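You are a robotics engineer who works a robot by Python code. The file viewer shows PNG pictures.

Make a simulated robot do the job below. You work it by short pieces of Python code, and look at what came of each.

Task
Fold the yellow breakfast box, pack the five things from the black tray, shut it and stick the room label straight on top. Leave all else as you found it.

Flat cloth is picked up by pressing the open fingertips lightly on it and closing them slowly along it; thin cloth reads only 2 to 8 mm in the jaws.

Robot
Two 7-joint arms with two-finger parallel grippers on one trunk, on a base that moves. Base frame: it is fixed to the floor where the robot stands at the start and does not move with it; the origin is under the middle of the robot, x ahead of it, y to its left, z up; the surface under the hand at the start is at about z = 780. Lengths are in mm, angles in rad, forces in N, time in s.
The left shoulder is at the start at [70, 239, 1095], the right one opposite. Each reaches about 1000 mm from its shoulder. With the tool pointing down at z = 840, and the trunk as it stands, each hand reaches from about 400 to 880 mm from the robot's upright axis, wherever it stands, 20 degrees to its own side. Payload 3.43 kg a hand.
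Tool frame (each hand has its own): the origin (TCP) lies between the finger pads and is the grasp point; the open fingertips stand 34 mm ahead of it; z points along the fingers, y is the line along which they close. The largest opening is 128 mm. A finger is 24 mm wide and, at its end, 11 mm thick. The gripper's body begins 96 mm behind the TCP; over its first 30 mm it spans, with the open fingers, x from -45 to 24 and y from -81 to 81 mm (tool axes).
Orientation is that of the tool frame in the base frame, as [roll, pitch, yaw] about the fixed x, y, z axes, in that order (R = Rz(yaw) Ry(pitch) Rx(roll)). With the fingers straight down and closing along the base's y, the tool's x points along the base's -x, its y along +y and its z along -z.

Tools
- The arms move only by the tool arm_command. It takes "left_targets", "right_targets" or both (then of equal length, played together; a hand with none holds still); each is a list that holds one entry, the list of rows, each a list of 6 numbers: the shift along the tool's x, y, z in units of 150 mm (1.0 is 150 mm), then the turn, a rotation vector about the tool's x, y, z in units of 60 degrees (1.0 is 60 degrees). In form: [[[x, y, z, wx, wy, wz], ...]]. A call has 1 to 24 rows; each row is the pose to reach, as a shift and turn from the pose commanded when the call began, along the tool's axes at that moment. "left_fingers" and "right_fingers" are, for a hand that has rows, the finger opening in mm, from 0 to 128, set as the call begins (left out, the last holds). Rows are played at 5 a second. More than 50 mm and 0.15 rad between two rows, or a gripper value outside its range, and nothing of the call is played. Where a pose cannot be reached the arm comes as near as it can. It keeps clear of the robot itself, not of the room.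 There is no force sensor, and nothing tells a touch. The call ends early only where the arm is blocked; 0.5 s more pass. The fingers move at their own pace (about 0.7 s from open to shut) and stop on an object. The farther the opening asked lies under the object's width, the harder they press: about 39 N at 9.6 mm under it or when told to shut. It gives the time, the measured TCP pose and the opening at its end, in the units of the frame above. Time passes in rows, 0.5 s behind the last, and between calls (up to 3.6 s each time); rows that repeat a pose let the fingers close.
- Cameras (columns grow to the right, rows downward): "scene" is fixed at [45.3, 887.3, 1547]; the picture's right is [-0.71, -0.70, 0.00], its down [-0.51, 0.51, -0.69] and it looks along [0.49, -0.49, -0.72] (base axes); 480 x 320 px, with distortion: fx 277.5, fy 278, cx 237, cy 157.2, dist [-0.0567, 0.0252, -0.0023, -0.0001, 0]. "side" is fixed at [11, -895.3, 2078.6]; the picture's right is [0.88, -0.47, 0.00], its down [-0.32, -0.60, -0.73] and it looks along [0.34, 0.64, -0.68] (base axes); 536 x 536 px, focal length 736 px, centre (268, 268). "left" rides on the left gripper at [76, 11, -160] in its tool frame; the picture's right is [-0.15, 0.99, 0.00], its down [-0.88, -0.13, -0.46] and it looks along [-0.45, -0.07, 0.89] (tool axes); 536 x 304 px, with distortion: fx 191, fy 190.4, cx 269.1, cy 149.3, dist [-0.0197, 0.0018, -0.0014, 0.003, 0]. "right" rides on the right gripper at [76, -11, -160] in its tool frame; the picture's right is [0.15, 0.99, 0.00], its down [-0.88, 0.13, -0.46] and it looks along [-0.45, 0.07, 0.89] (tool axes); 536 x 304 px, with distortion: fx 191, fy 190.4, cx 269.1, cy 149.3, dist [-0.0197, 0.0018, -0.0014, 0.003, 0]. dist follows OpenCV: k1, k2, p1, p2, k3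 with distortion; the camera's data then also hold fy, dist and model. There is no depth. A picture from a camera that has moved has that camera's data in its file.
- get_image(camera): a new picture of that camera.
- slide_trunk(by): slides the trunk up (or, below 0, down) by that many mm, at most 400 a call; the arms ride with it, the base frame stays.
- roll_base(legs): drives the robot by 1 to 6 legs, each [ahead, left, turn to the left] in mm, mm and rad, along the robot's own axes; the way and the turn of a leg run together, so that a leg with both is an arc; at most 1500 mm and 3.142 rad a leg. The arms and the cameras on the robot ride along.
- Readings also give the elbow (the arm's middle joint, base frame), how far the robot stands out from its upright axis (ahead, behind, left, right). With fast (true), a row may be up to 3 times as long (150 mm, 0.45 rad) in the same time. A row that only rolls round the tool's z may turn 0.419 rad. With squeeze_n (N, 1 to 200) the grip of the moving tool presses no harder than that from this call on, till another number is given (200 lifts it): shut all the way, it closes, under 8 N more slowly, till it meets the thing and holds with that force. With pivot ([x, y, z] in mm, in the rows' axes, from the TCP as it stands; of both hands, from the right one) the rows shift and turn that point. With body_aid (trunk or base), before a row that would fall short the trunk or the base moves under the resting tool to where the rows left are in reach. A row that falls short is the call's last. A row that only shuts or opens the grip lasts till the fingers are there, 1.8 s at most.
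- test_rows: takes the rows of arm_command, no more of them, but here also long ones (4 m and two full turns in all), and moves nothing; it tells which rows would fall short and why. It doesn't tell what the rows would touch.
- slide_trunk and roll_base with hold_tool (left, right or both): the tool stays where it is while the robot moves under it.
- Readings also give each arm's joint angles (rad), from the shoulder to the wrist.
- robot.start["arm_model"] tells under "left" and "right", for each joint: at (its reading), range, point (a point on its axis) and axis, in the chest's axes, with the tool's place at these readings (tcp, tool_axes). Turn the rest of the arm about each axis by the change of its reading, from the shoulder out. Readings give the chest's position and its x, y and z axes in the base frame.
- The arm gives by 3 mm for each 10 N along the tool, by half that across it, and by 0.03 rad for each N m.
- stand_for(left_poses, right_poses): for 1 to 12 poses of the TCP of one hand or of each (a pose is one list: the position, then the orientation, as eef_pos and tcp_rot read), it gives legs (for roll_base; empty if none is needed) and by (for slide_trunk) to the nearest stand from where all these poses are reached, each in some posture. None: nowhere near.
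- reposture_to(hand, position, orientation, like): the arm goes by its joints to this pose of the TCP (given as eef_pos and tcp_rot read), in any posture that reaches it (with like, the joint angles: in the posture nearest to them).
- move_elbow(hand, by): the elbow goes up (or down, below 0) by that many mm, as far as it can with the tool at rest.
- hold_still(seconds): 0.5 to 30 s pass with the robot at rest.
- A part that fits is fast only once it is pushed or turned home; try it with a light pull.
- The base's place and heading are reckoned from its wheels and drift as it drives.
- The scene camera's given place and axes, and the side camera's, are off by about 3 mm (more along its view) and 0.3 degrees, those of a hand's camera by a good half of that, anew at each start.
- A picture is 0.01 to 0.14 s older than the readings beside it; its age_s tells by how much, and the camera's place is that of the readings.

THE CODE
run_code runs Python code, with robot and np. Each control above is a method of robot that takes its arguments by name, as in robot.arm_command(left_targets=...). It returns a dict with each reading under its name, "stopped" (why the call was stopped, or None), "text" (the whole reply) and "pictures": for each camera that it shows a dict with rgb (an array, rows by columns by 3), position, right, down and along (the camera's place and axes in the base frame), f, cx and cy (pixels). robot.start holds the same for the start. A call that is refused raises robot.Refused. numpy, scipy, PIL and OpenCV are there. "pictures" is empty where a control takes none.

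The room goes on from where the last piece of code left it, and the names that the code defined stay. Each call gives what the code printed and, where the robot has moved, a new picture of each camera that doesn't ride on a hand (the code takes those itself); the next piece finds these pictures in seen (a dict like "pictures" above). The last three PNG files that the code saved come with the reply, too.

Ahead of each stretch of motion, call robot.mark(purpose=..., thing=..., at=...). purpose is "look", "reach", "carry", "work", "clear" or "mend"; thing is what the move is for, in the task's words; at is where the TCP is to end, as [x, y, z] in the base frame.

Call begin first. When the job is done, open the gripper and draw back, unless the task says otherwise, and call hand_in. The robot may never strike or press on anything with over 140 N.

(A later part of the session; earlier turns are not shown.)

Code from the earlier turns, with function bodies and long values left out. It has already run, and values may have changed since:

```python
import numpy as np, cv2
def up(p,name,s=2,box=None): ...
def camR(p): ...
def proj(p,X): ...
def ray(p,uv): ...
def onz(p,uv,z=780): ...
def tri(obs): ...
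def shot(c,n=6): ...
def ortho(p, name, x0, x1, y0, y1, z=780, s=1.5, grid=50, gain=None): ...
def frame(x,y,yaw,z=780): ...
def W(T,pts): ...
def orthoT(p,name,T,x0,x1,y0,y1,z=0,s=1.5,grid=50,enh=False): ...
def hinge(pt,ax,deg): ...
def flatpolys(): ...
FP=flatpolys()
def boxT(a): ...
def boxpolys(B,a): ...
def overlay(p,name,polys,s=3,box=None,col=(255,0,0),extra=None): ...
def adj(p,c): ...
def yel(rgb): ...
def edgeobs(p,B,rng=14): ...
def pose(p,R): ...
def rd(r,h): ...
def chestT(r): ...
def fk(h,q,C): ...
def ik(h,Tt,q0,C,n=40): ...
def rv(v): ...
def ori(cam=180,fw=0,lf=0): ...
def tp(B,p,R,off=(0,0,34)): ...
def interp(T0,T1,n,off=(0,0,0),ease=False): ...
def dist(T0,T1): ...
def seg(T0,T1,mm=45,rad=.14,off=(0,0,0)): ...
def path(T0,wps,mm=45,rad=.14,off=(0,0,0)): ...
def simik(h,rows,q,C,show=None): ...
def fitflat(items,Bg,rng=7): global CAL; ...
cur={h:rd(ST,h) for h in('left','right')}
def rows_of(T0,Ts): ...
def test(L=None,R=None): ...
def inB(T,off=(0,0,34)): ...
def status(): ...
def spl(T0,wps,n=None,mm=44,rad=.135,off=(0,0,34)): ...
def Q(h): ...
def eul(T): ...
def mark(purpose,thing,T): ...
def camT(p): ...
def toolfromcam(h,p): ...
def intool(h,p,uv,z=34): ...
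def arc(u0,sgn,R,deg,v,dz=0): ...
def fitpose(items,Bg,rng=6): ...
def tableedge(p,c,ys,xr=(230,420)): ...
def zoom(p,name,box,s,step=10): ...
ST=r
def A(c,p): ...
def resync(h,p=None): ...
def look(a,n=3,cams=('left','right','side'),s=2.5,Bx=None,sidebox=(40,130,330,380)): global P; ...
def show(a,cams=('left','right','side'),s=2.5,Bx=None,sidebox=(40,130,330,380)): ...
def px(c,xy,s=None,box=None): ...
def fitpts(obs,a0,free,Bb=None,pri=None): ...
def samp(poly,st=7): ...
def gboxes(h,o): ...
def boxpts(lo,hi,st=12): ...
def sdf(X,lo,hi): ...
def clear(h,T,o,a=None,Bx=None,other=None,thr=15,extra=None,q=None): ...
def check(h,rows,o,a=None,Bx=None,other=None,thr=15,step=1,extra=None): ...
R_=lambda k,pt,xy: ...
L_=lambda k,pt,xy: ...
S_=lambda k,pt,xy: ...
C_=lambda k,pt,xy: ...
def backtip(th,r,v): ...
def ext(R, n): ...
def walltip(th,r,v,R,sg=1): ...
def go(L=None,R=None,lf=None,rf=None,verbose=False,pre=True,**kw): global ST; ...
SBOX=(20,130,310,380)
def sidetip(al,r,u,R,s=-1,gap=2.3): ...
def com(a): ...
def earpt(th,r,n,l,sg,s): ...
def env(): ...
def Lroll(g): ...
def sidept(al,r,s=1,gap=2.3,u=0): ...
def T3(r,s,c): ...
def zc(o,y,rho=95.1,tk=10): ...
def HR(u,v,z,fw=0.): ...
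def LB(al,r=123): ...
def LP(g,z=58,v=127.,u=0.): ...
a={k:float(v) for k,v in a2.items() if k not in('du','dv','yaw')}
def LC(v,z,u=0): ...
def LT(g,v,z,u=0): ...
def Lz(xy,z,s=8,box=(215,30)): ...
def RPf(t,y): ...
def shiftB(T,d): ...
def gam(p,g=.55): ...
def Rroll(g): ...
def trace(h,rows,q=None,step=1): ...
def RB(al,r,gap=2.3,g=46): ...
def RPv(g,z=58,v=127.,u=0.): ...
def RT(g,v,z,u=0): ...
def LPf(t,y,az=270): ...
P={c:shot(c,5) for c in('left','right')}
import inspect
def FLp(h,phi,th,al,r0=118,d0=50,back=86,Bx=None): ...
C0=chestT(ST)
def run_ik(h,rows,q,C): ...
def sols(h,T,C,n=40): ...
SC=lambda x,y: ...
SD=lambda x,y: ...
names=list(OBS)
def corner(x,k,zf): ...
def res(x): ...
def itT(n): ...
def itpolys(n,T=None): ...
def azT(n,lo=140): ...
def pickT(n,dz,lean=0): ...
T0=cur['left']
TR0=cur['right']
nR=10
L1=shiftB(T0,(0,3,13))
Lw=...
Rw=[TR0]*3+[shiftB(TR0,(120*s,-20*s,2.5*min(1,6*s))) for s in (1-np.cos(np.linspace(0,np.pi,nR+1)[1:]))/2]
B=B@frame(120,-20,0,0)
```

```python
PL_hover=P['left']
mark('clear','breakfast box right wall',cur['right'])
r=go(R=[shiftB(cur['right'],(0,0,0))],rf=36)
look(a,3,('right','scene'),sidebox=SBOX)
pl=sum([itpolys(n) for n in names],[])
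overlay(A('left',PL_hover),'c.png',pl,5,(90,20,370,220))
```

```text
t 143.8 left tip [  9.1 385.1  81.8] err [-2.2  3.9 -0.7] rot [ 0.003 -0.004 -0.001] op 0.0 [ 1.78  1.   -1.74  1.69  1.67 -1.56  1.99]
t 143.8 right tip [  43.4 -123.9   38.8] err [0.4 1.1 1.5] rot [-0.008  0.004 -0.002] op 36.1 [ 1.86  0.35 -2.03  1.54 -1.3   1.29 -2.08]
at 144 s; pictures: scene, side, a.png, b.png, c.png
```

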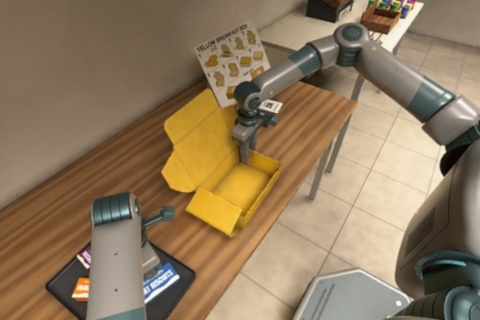

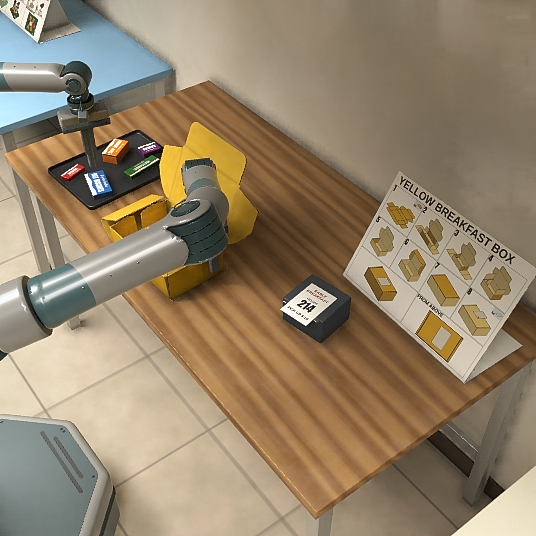

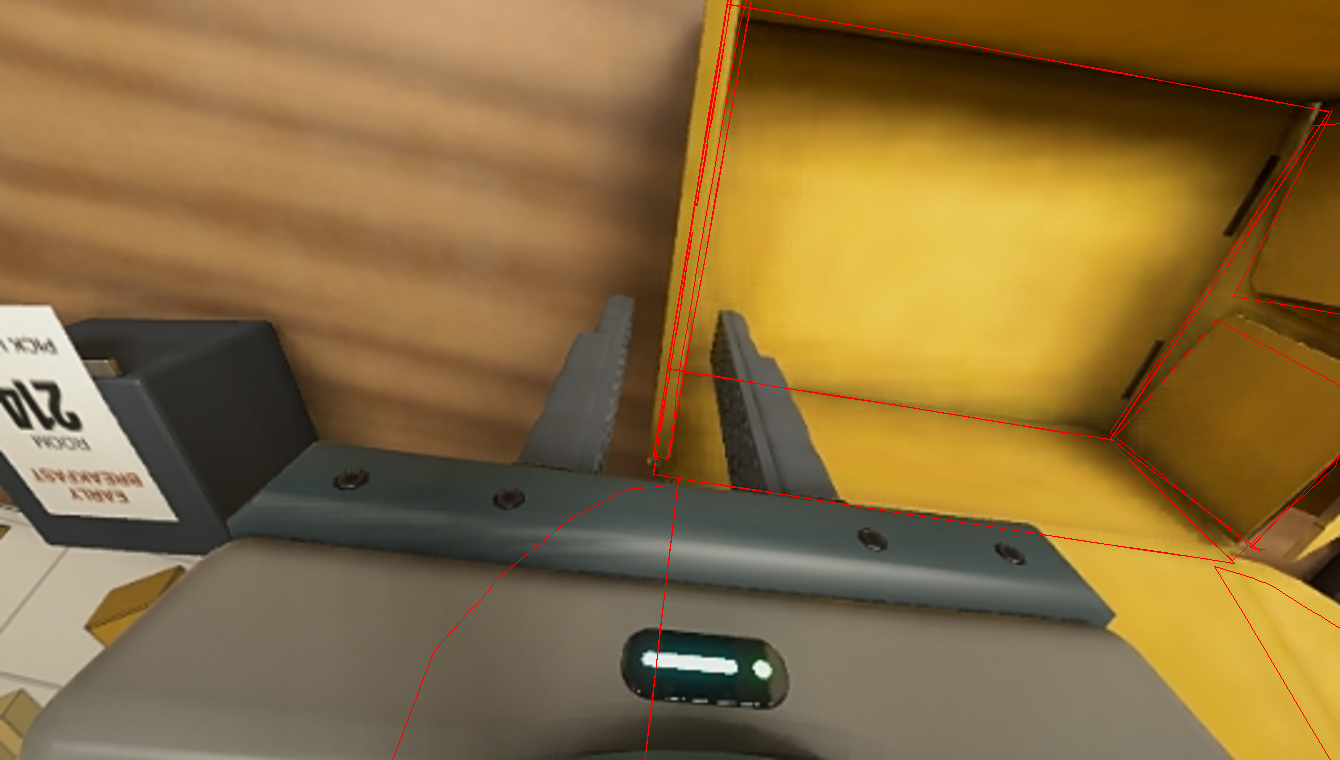

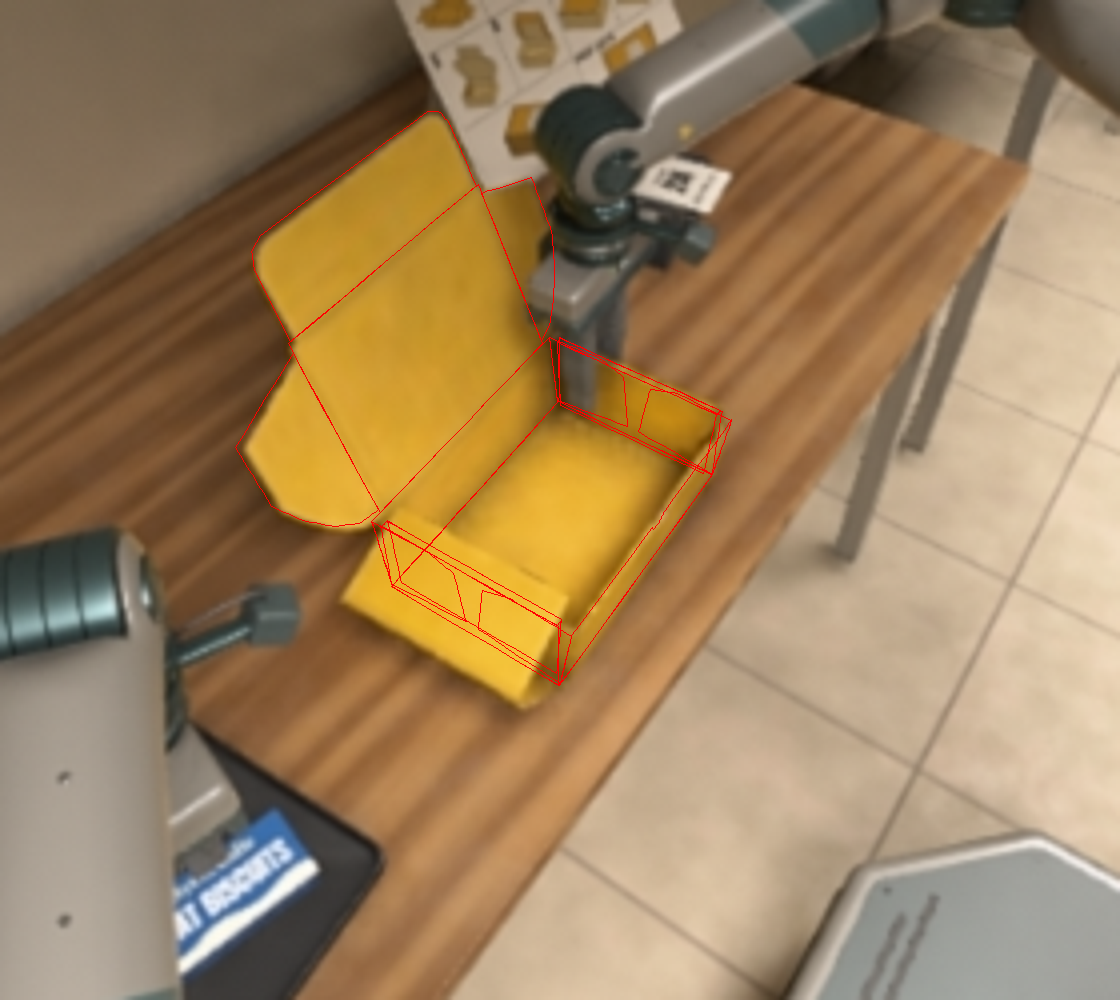

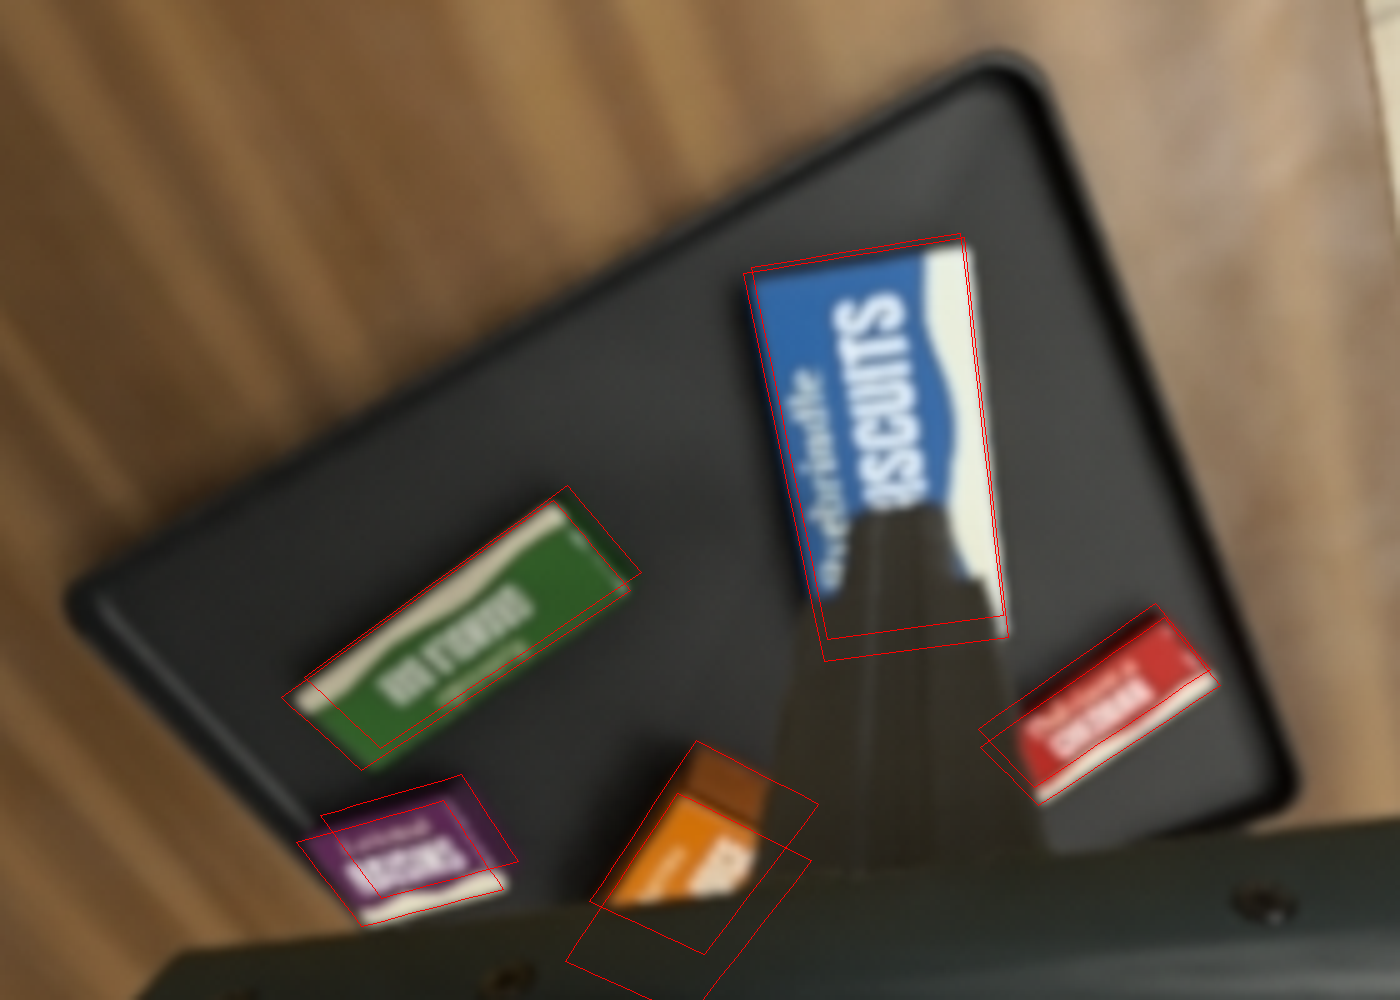

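```python
print(r['text'])
P={c:shot(c,8) for c in('left','right','side','scene')}
up(P['scene'],'a.png',9,(170,135,300,250))
up(P['side'],'b.png',10,(90,180,190,280))
up(gam(P['right'],.7),'c.png',5,(400,0,536,260))
```

```text
time_s: 143.8
left_eef_pos: [379.6, 853.9, 898.1]
left_tcp_rot: [-3.139, 0.004, -1.653]
left_opening: 0.0
left_joint angles: [1.775, 1.005, -1.74, 1.691, 1.672, -1.557, 1.99]
left_elbow: [64.0, 984.6, 1140.5]
right_eef_pos: [510.0, 362.9, 855.0]
right_tcp_rot: [-3.081, -0.004, -2.952]
right_opening: 36.1
right_joint angles: [1.861, 0.351, -2.033, 1.536, -1.302, 1.286, -2.08]
right_elbow: [368.8, 83.4, 1195.1]
right joints allow a turn about the tool's z of: [5.236, -0.873]
trunk travel left (down, up): [-572.0, 368.0]
robot x, y, heading: [-157.4, 357.5, 0.172]
stands out: [709.0, 299.0, 663.0, 441.0]
chest position: [-150.4, 356.0, 1091.4]
chest axes: [[0.9849, 0.1729, -0.0045], [-0.1729, 0.9849, -0.0012], [0.0042, 0.002, 1.0]]
at 144 s; pictures: a.png, b.png, c.png
```

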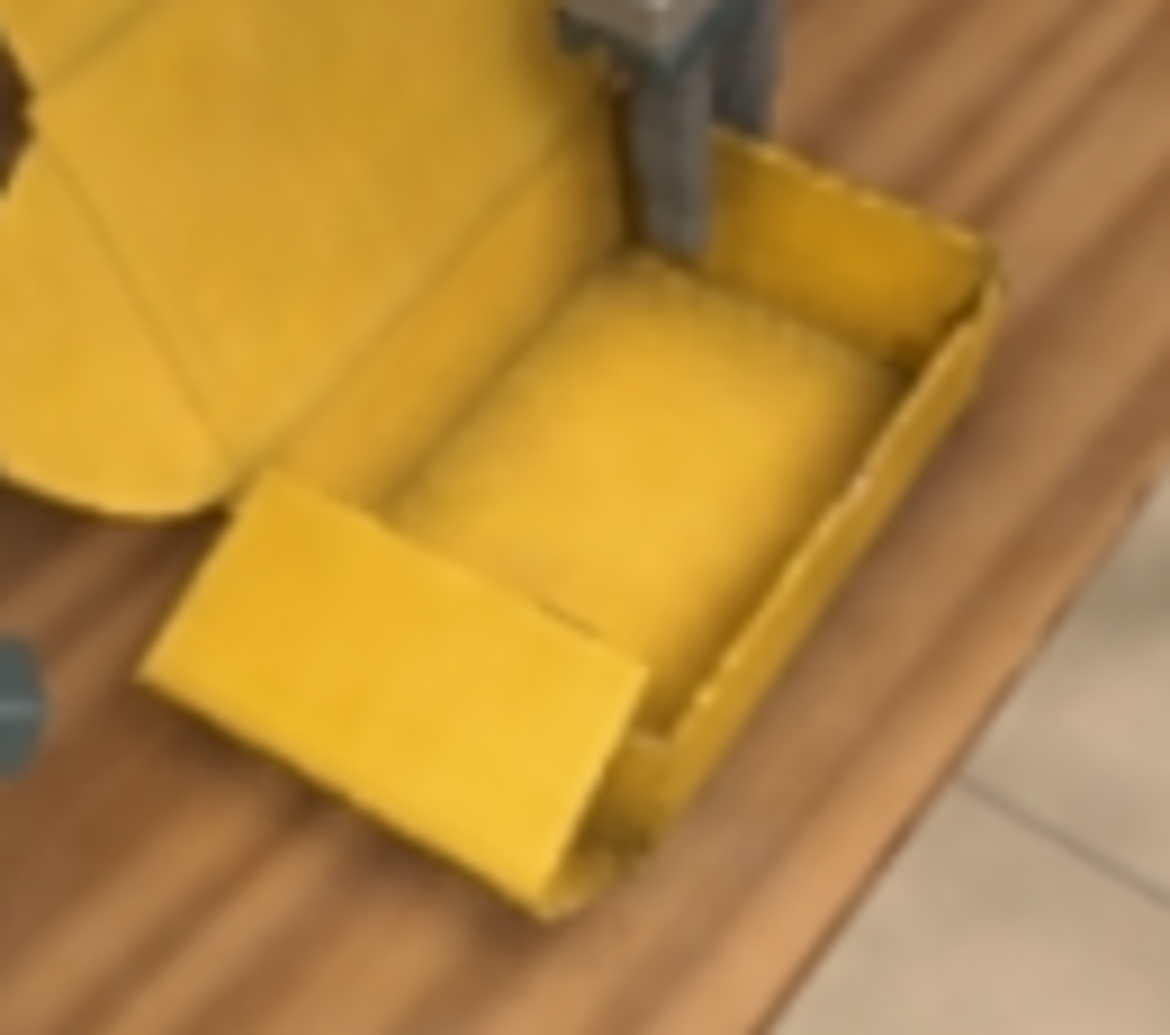

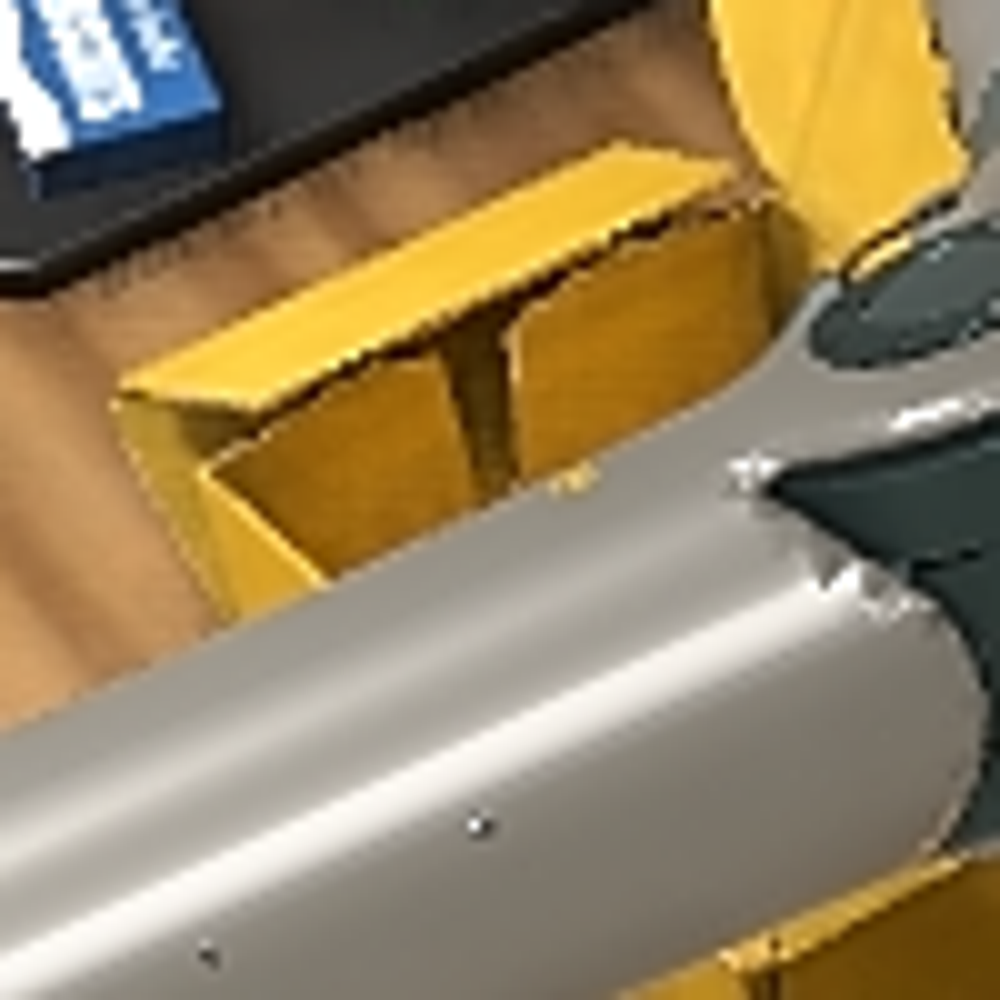

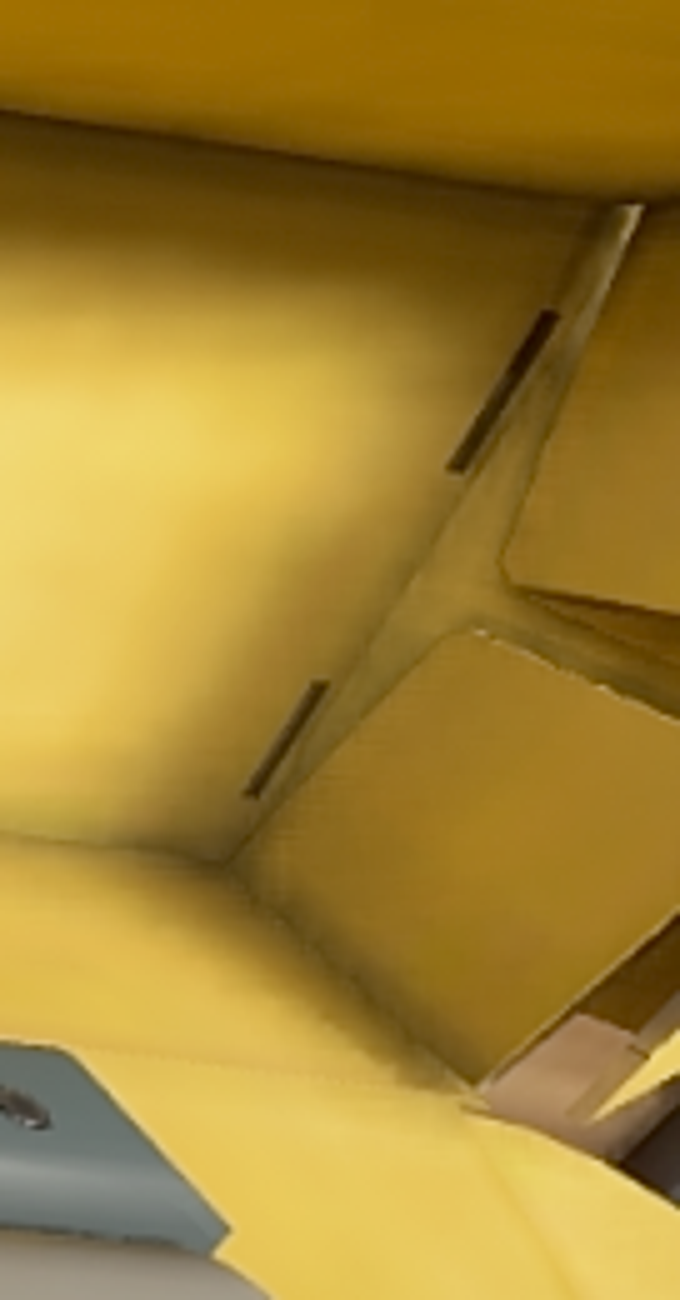

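```python
print(FP['iL'],FP['oL'],FP['feL'],FP['beL']);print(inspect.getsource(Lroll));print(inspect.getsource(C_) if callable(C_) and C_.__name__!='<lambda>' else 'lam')
c9=lambda k,pt,xy:('scene',k,pt,px('scene',xy,9,(170,135)));s10=lambda k,pt,xy:('side',k,pt,px('side',xy,10,(90,180)))
r5=lambda k,pt,xy:('right',k,pt,px('right',xy,5,(400,0)))
ui=np.abs(FP['iL'][:,0]).max();vi=FP['iL'][:,1].max();uo=np.abs(FP['oL'][:,0]).max()
obs=[c9('bL',(uo,211),(135,675)),c9('bL',(-uo,211),(545,918)),c9('iL',(ui,vi),(268,468)),c9('iL',(-ui,vi),(648,668)),
 s10('bL',(-uo,211),(118,392)),s10('bL',(uo,211),(625,142)),s10('iL',(-ui,vi),(255,412)),s10('iL',(ui,vi),(735,165)),
 s10('front',(-162,124),(205,470)),r5('base',(82,124),(228,862)),r5('base',(-82,124),(640,203)),r5('back',(162,124),(478,1098)),r5('iL',(ui,vi),(592,1120)),
 c9('front',(-162,-124),(1000,272)),c9('front',(-162,124),(672,742))]
a1,B1=fitpts(obs,dict(a,oL=50,iL=108),['du','dv','yaw','oL','iL','front','back'])
pr=A('right',P['right']);Bi=np.linalg.inv(B1)
for xy in[(543,310),(559,315),(461,475),(446,470),(315,681),(329,684),(256,799),(244,796),(228,862),(640,203),(430,540),(360,640)]:
    print(xy,W(Bi,onz(pr,px('right',xy,5,(400,0)),782.3)).round(1))
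show(a1,('right','scene','side'),Bx=B1,sidebox=SBOX)
```

```text
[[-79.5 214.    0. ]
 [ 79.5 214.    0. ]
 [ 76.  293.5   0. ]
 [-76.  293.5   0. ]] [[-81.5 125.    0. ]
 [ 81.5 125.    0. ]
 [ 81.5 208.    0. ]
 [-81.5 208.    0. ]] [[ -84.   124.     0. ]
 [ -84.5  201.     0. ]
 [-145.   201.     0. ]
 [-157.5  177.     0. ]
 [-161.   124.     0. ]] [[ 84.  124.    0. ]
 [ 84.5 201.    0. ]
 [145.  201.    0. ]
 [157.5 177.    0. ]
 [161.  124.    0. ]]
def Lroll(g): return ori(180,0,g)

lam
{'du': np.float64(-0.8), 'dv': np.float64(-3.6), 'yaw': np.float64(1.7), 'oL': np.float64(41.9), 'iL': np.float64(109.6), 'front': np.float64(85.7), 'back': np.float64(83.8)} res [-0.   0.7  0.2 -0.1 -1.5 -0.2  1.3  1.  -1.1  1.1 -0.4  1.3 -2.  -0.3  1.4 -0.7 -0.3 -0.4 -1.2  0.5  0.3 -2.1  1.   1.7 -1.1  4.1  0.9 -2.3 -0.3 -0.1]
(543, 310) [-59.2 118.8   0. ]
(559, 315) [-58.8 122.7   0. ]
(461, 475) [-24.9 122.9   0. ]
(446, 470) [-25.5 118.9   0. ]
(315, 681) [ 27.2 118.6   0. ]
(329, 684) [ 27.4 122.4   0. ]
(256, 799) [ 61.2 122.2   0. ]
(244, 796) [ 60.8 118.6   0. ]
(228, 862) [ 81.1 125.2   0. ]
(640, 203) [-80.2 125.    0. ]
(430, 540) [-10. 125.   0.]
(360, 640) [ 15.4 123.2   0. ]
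at 144 s; pictures: a.png, b.png, c.png
```

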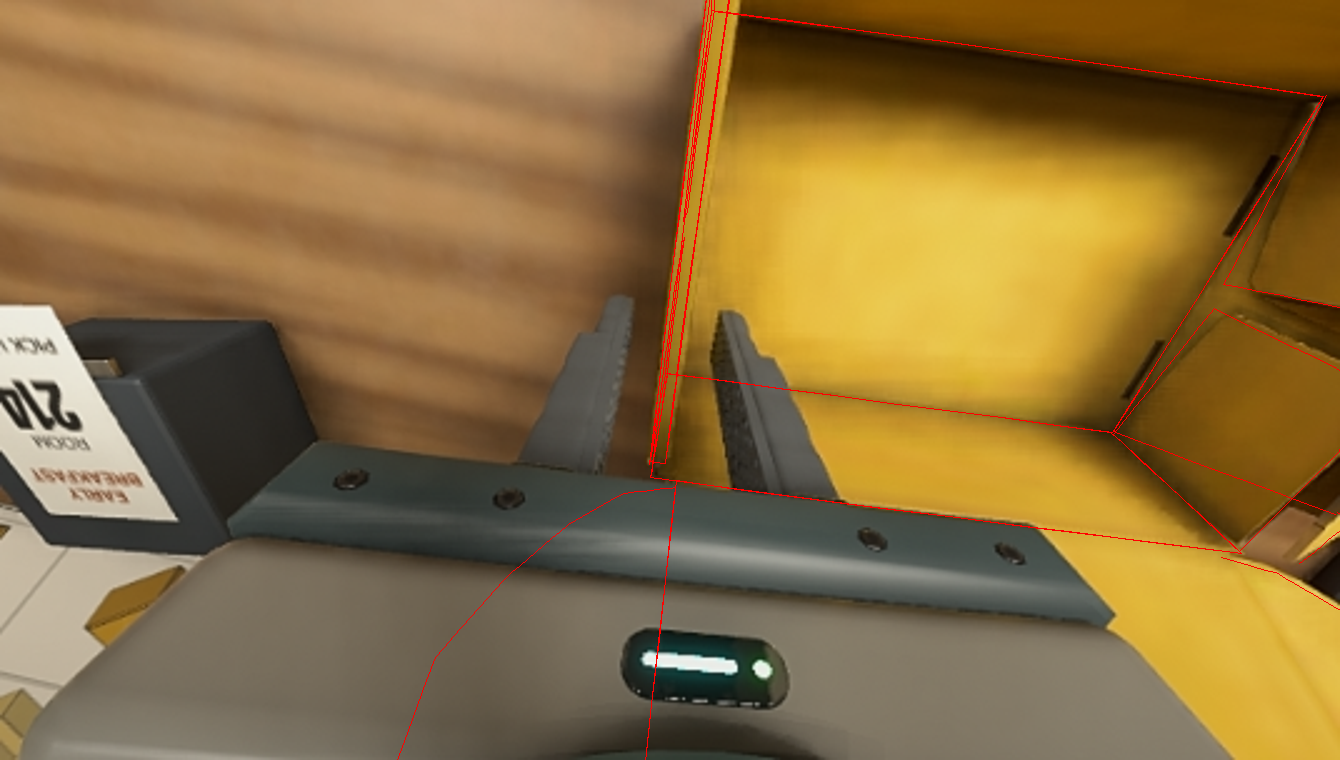

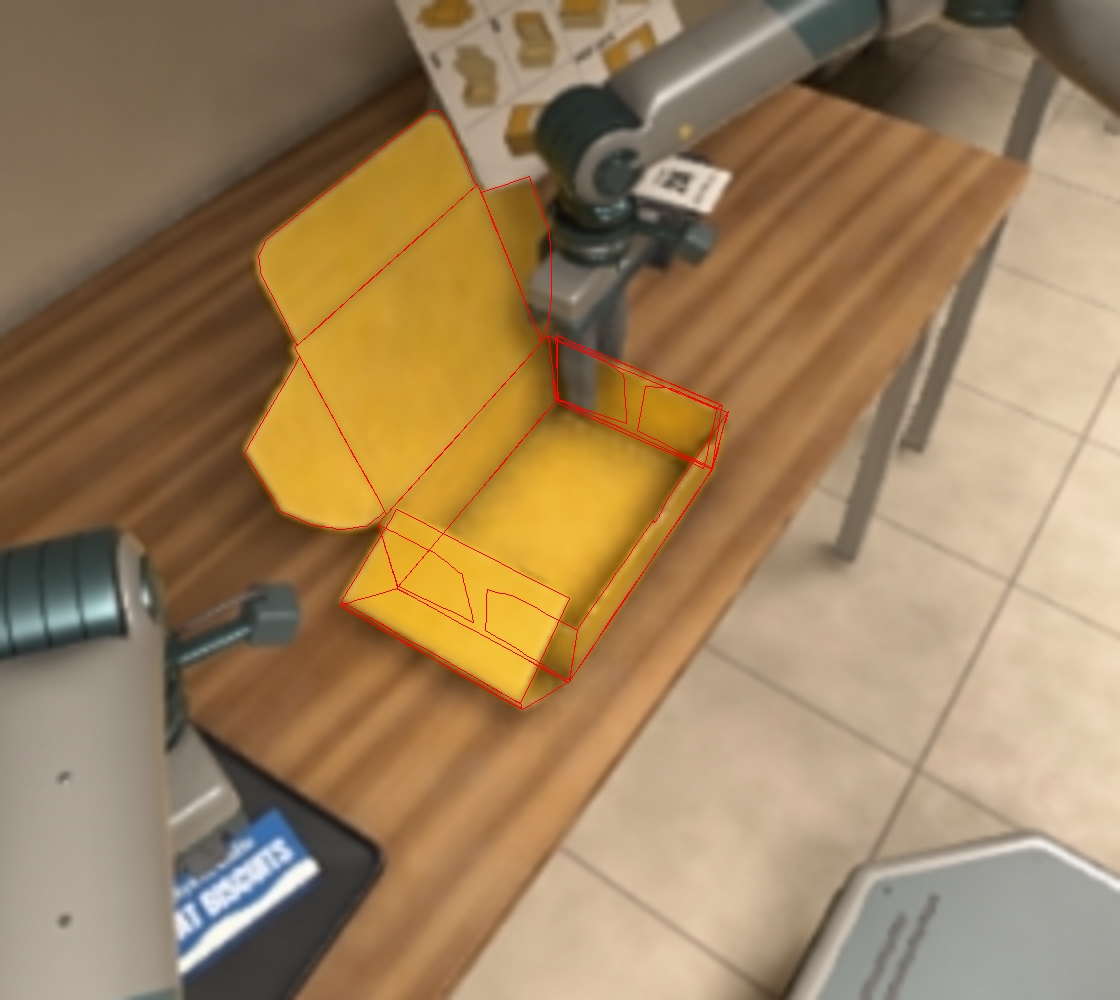

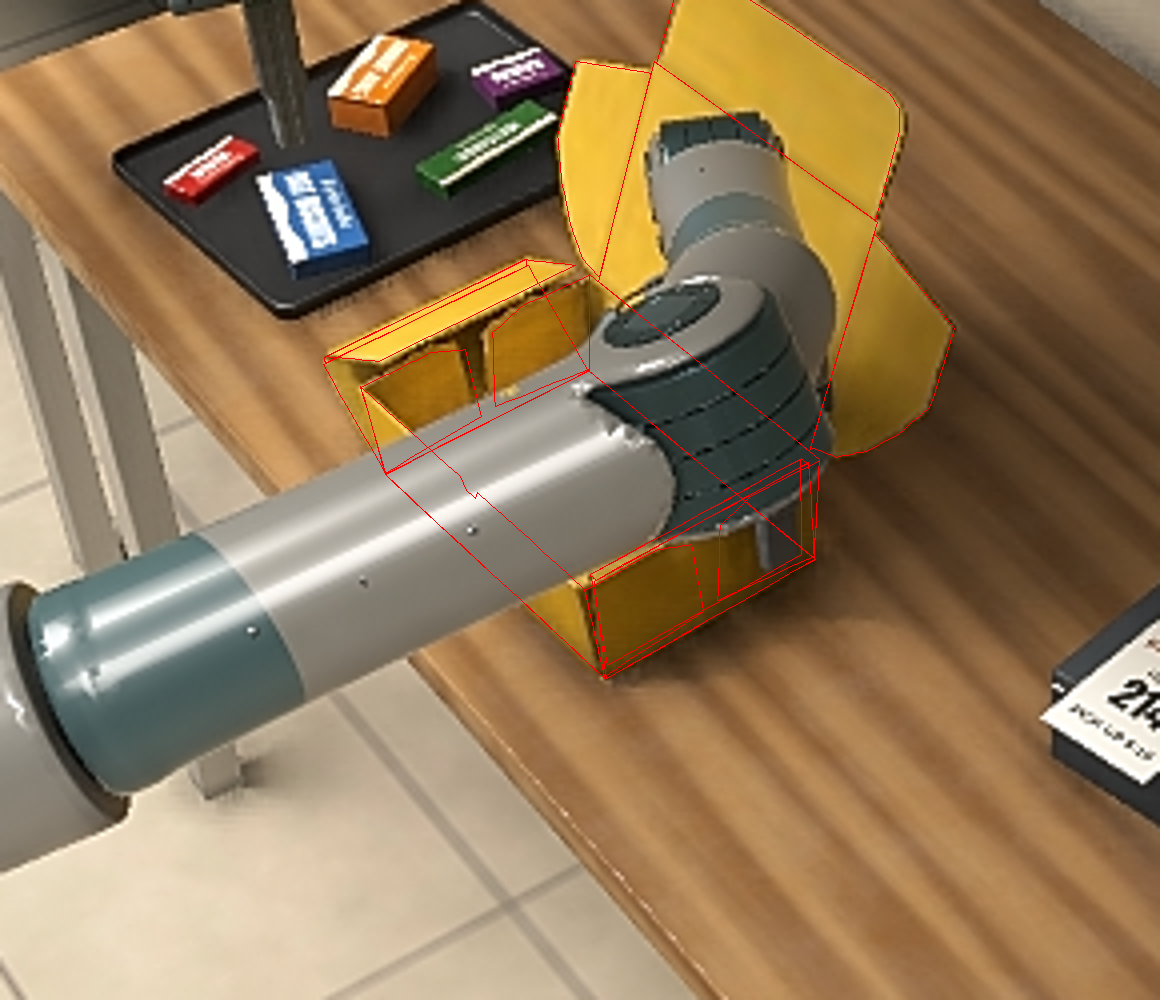

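```python
B=B1@frame(.7,0,0,0);a=dict(a,oL=42,iL=110,front=85,back=84)
print('right now',inB(rd(ST,'right')),inB(cur['right']))
def LO(g,v,z,o,u=42): return tp(B,(u,v,z),Lroll(g),(0,o/2,34))
def wallpt(be,s,off=2.5): b=np.radians(be);return 125+s*np.cos(b)+off*np.sin(b),s*np.sin(b)-off*np.cos(b)
def innergap(T,o,be,fold=110):
    Ti=np.linalg.inv(B@boxT(dict(a,oL=be,iL=fold))['iL'])
    return [W(Ti@T,[0,y,34]).round(1)[1:] for y in(-o/2,-o/2-11)]
o=38
W1=[(42,58,71,6),(48,52,71,2.5),(58,44,71,2.5),(68,35,71,2.5),(78,26,71,2.5),(86,18,70,2.5),(89,13,66,2.5),(89.5,8,54,2.5),(89.5,3,42,2.5),(89.5,0,34,2.5)]
WP=[LO(g,*wallpt(be,s,off),o) for be,g,s,off in W1]
for (be,g,s,off),T in zip(W1,WP): print(be,g,innergap(T,o,be),[x for x in clear('left',T,o,dict(a,oL=be),other=(cur['right'],36),thr=15) if x[1] not in('f+','f-')][:5])
pre=WP[0]@pose([0,0,-30],np.eye(3))
Lw=spl(cur['left'],[tp(B,(25,300,100),ori(215,0,30)),pre,WP[0]])
print(len(Lw));check('left',Lw,o,a,thr=20);q=trace('left',Lw,step=3);trace('left',spl(WP[0],WP[1:]),q,2);test(Lw)
```

```text
right now [  39.831 -121.572   38.763] [  39.433 -122.687   37.3  ]
42 58 [array([241.9,  -0.8]), array([251.5,  -6.3])] []
48 52 [array([245.2,  -2. ]), array([254.7,  -7.5])] []
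58 44 [array([244.5,  -3.1]), array([253.9,  -8.9])] []
68 35 [array([244.2,  -3.7]), array([253.4,  -9.6])] []
78 26 [array([243.8,  -4.2]), array([252.9, -10.4])] []
86 18 [array([244.2,  -3.3]), array([253.3,  -9.4])] []
89 13 [array([246.2,   1.6]), array([255.6,  -4.2])] []
89.5 8 [array([251.8,  15.5]), array([261.6,  10.4])] [(7.5, 'F+', 'bL'), (7.6, 'F+', 'oL'), (10.4, 'F+', 'beL'), (12.2, 'F+', 'iL'), (13.7, 'F-', 'iL')]
89.5 3 [array([257.3,  29.8]), array([267.5,  25.5])] [(2.4, 'F-', 'iL'), (3.0, 'F+', 'oL'), (3.7, 'F+', 'bL'), (4.6, 'F+', 'beL'), (9.7, 'F+', 'iL')]
89.5 0 [array([260.8,  39.1]), array([271.2,  35.5])] [(-5.4, 'F-', 'iL'), (1.1, 'F+', 'oL'), (1.5, 'F+', 'bL'), (2.8, 'F+', 'beL'), (7.3, 'F+', 'iL')]
13
0 [ 23. 373.  88.] 
1 [ 23. 361.  93.] 
2 [ 24. 348.  96.] 
3 [ 24. 334.  98.] 
4 [ 24. 320.  99.] 
5 [ 25. 305. 100.] 
6 [ 26. 291. 100.] 
7 [ 29. 276.  98.] 
8 [ 33. 262.  95.] 
9 [ 37. 246.  91.] 
10 [ 40. 227.  85.] 
11 [ 42. 205.  78.] 
12 [ 42. 172.  59.] f-/iL:-0 f+/oL:5 f+/bL:8 f+/iL:14
0 [ 23. 373.  88.] [ 1.76  1.01 -1.71  1.67  1.72 -1.51  1.87] e0 [-261.  587.  352.]
3 [ 24. 334.  98.] [ 1.69  1.06 -1.62  1.66  1.87 -1.38  1.49] e0 [-275.  599.  336.]
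6 [ 26. 291. 100.] [ 1.58  1.06 -1.54  1.61  2.05 -1.28  1.09] e0 [-275.  599.  313.]
9 [ 37. 246.  91.] [ 1.41  1.06 -1.43  1.58  2.22 -1.13  0.65] e0 [-274.  598.  277.]
12 [ 42. 172.  59.] [ 1.25  0.95 -1.36  1.54  2.33 -1.02  0.31] e0 [-250.  570.  228.]
0 [ 42. 161.  67.] [ 1.35  0.93 -1.43  1.59  2.2  -1.02  0.47] e0 [-236.  562.  253.]
2 [ 42. 140.  75.] [ 1.53  0.84 -1.55  1.65  1.99 -1.1   0.75] e0 [-203.  533.  298.]
4 [ 42. 119.  77.] [ 1.66  0.69 -1.66  1.65  1.85 -1.22  0.96] e0 [-167.  484.  337.]
6 [ 42. 109.  55.] [ 1.72  0.54 -1.76  1.61  1.75 -1.34  1.09] e0 [-138.  427.  359.]
7 [ 42. 109.  34.] [ 1.72  0.46 -1.82  1.58  1.7  -1.39  1.14] e0 [-126.  397.  360.]
every row is in reach
at 144 s; pictures: scene, side
```

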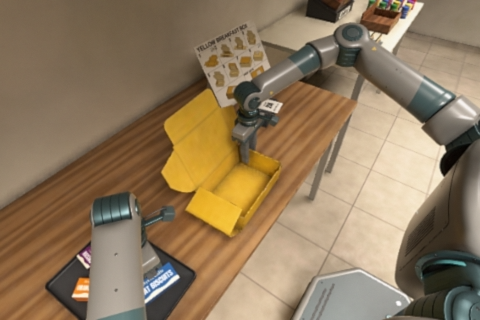

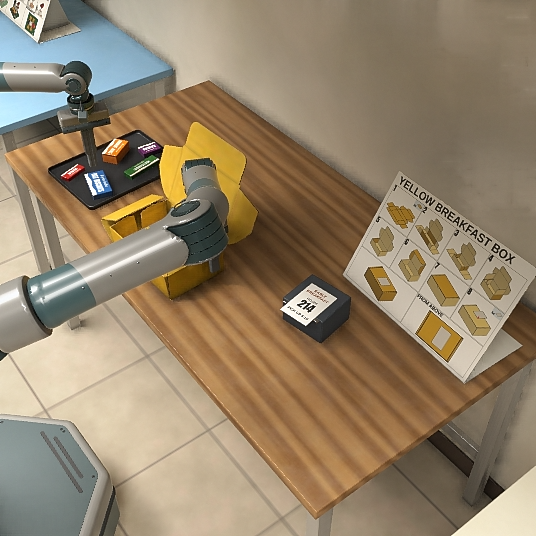

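```python
o=44
W1=[(42,58,72,6),(48,53,72,2.5),(58,45,72,2.5),(68,36,72,2.5),(78,27,72,2.5),(86,19,71,2.5),(89,13,66,2.5),(89.5,8,54,2.5),(89.5,3,42,2.5),(89.5,0,34,2.5)]
WP=[LO(g,*wallpt(be,s,off),o) for be,g,s,off in W1]
print([innergap(T,o,w[0])[0] for w,T in zip(W1,WP)])
pre=WP[0]@pose([0,0,-8],np.eye(3))
Lw=spl(cur['left'],[tp(B,(25,300,98),ori(215,0,30)),WP[0]@pose([0,0,-35],np.eye(3)),pre])
Rw=seg(cur['right'],shiftB(cur['right'],(2,9,0)),6) if False else [shiftB(cur['right'],np.array([2,9,0])*s) for s in np.linspace(0,1,6)[1:]]
mark('mend','breakfast box left wall',pre)
r=go(Lw,Rw,lf=o)
look(a,3,('left','right','scene'),sidebox=SBOX)
```

```text
[array([246.8,  -4.7]), array([249.7,  -6.6]), array([248.9,  -7.9]), array([248.4,  -8.5]), array([248. ,  -9.1]), array([248.4,  -8.2]), array([251.3,  -1.6]), array([257.2,  12.7]), array([262.9,  27.5]), array([266.4,  37.1])]
t 147.2 left tip [ 41.2 176.2  68.3] err [-0.8 -1.4  1.7] rot [-0.004  0.002 -0.001] op 44.2 [ 1.24  0.96 -1.32  1.56  2.32 -1.04  0.33]
t 147.2 right tip [  40.2 -113.    38.5] err [-1.2  0.7  1.2] rot [-0.008  0.002 -0.002] op 36.1 [ 1.86  0.33 -2.04  1.52 -1.3   1.28 -2.08]
at 147 s; pictures: scene, side, a.png, b.png, c.png
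```

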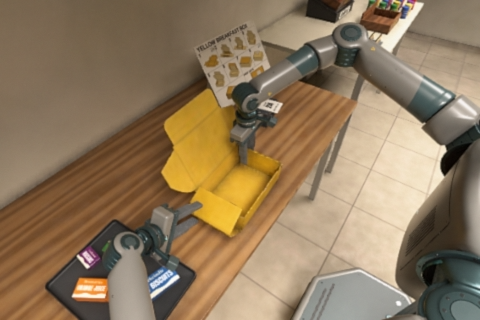

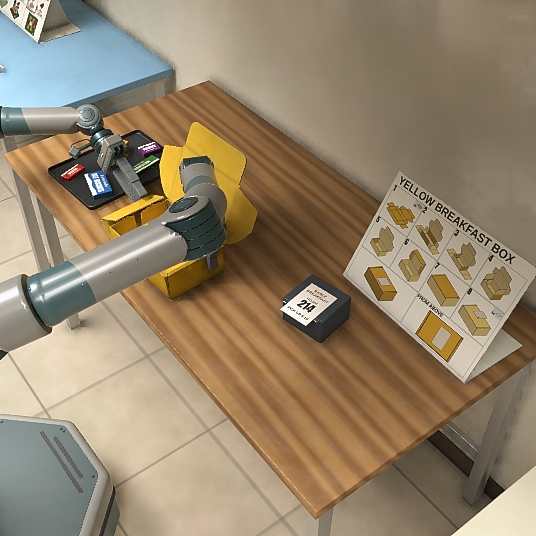

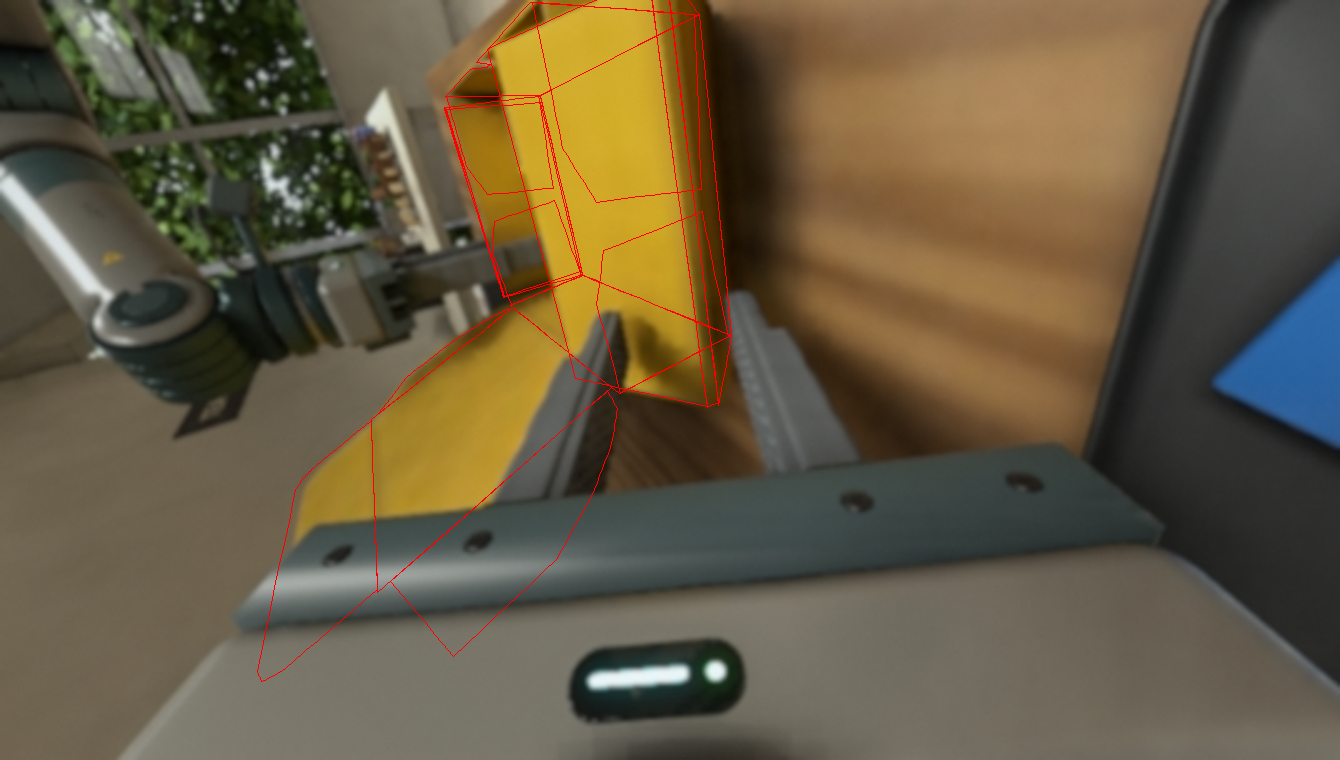

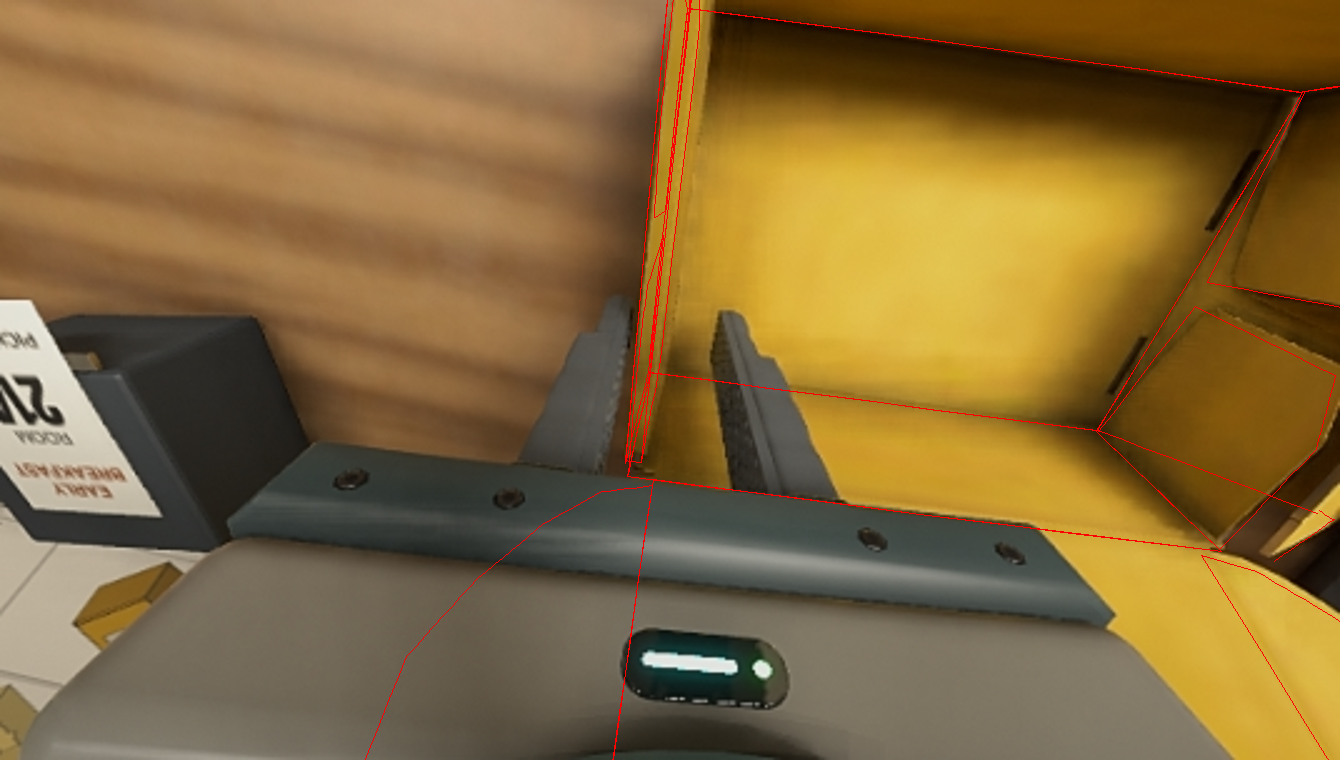

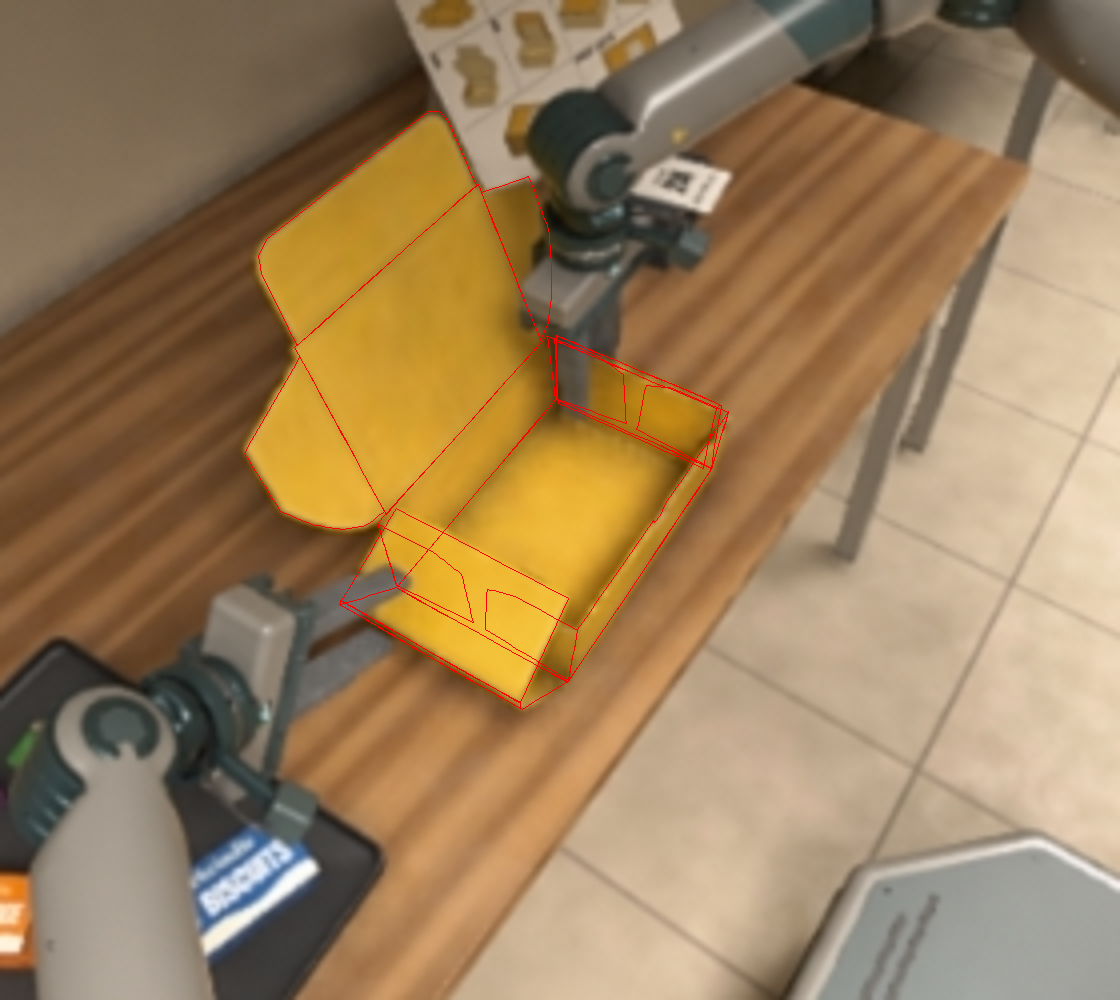

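```python
PR_ref=shot('right',8)
Lw=spl(cur['left'],WP,mm=22,rad=.12)
print(len(Lw))
mark('mend','breakfast box left wall',Lw[-1])
r=go(Lw)
a.update(oL=89,iL=142)
look(a,4,('left','right','scene'),sidebox=SBOX)
```

```text
9
t 150.5 left tip [ 38.9 105.2  33. ] err [-3.1 -0.6 -1. ] rot [-0.003 -0.001 -0.006] op 43.9 [ 1.71  0.47 -1.8   1.61  1.68 -1.4   1.16]
t 150.5 right tip [  41.4 -114.6   38.5] err [-0.1 -0.9  1.2] rot [-0.008  0.002  0.001] op 36.1 [ 1.86  0.33 -2.04  1.52 -1.3   1.27 -2.08]
at 151 s; pictures: scene, side, a.png, b.png, c.png
```

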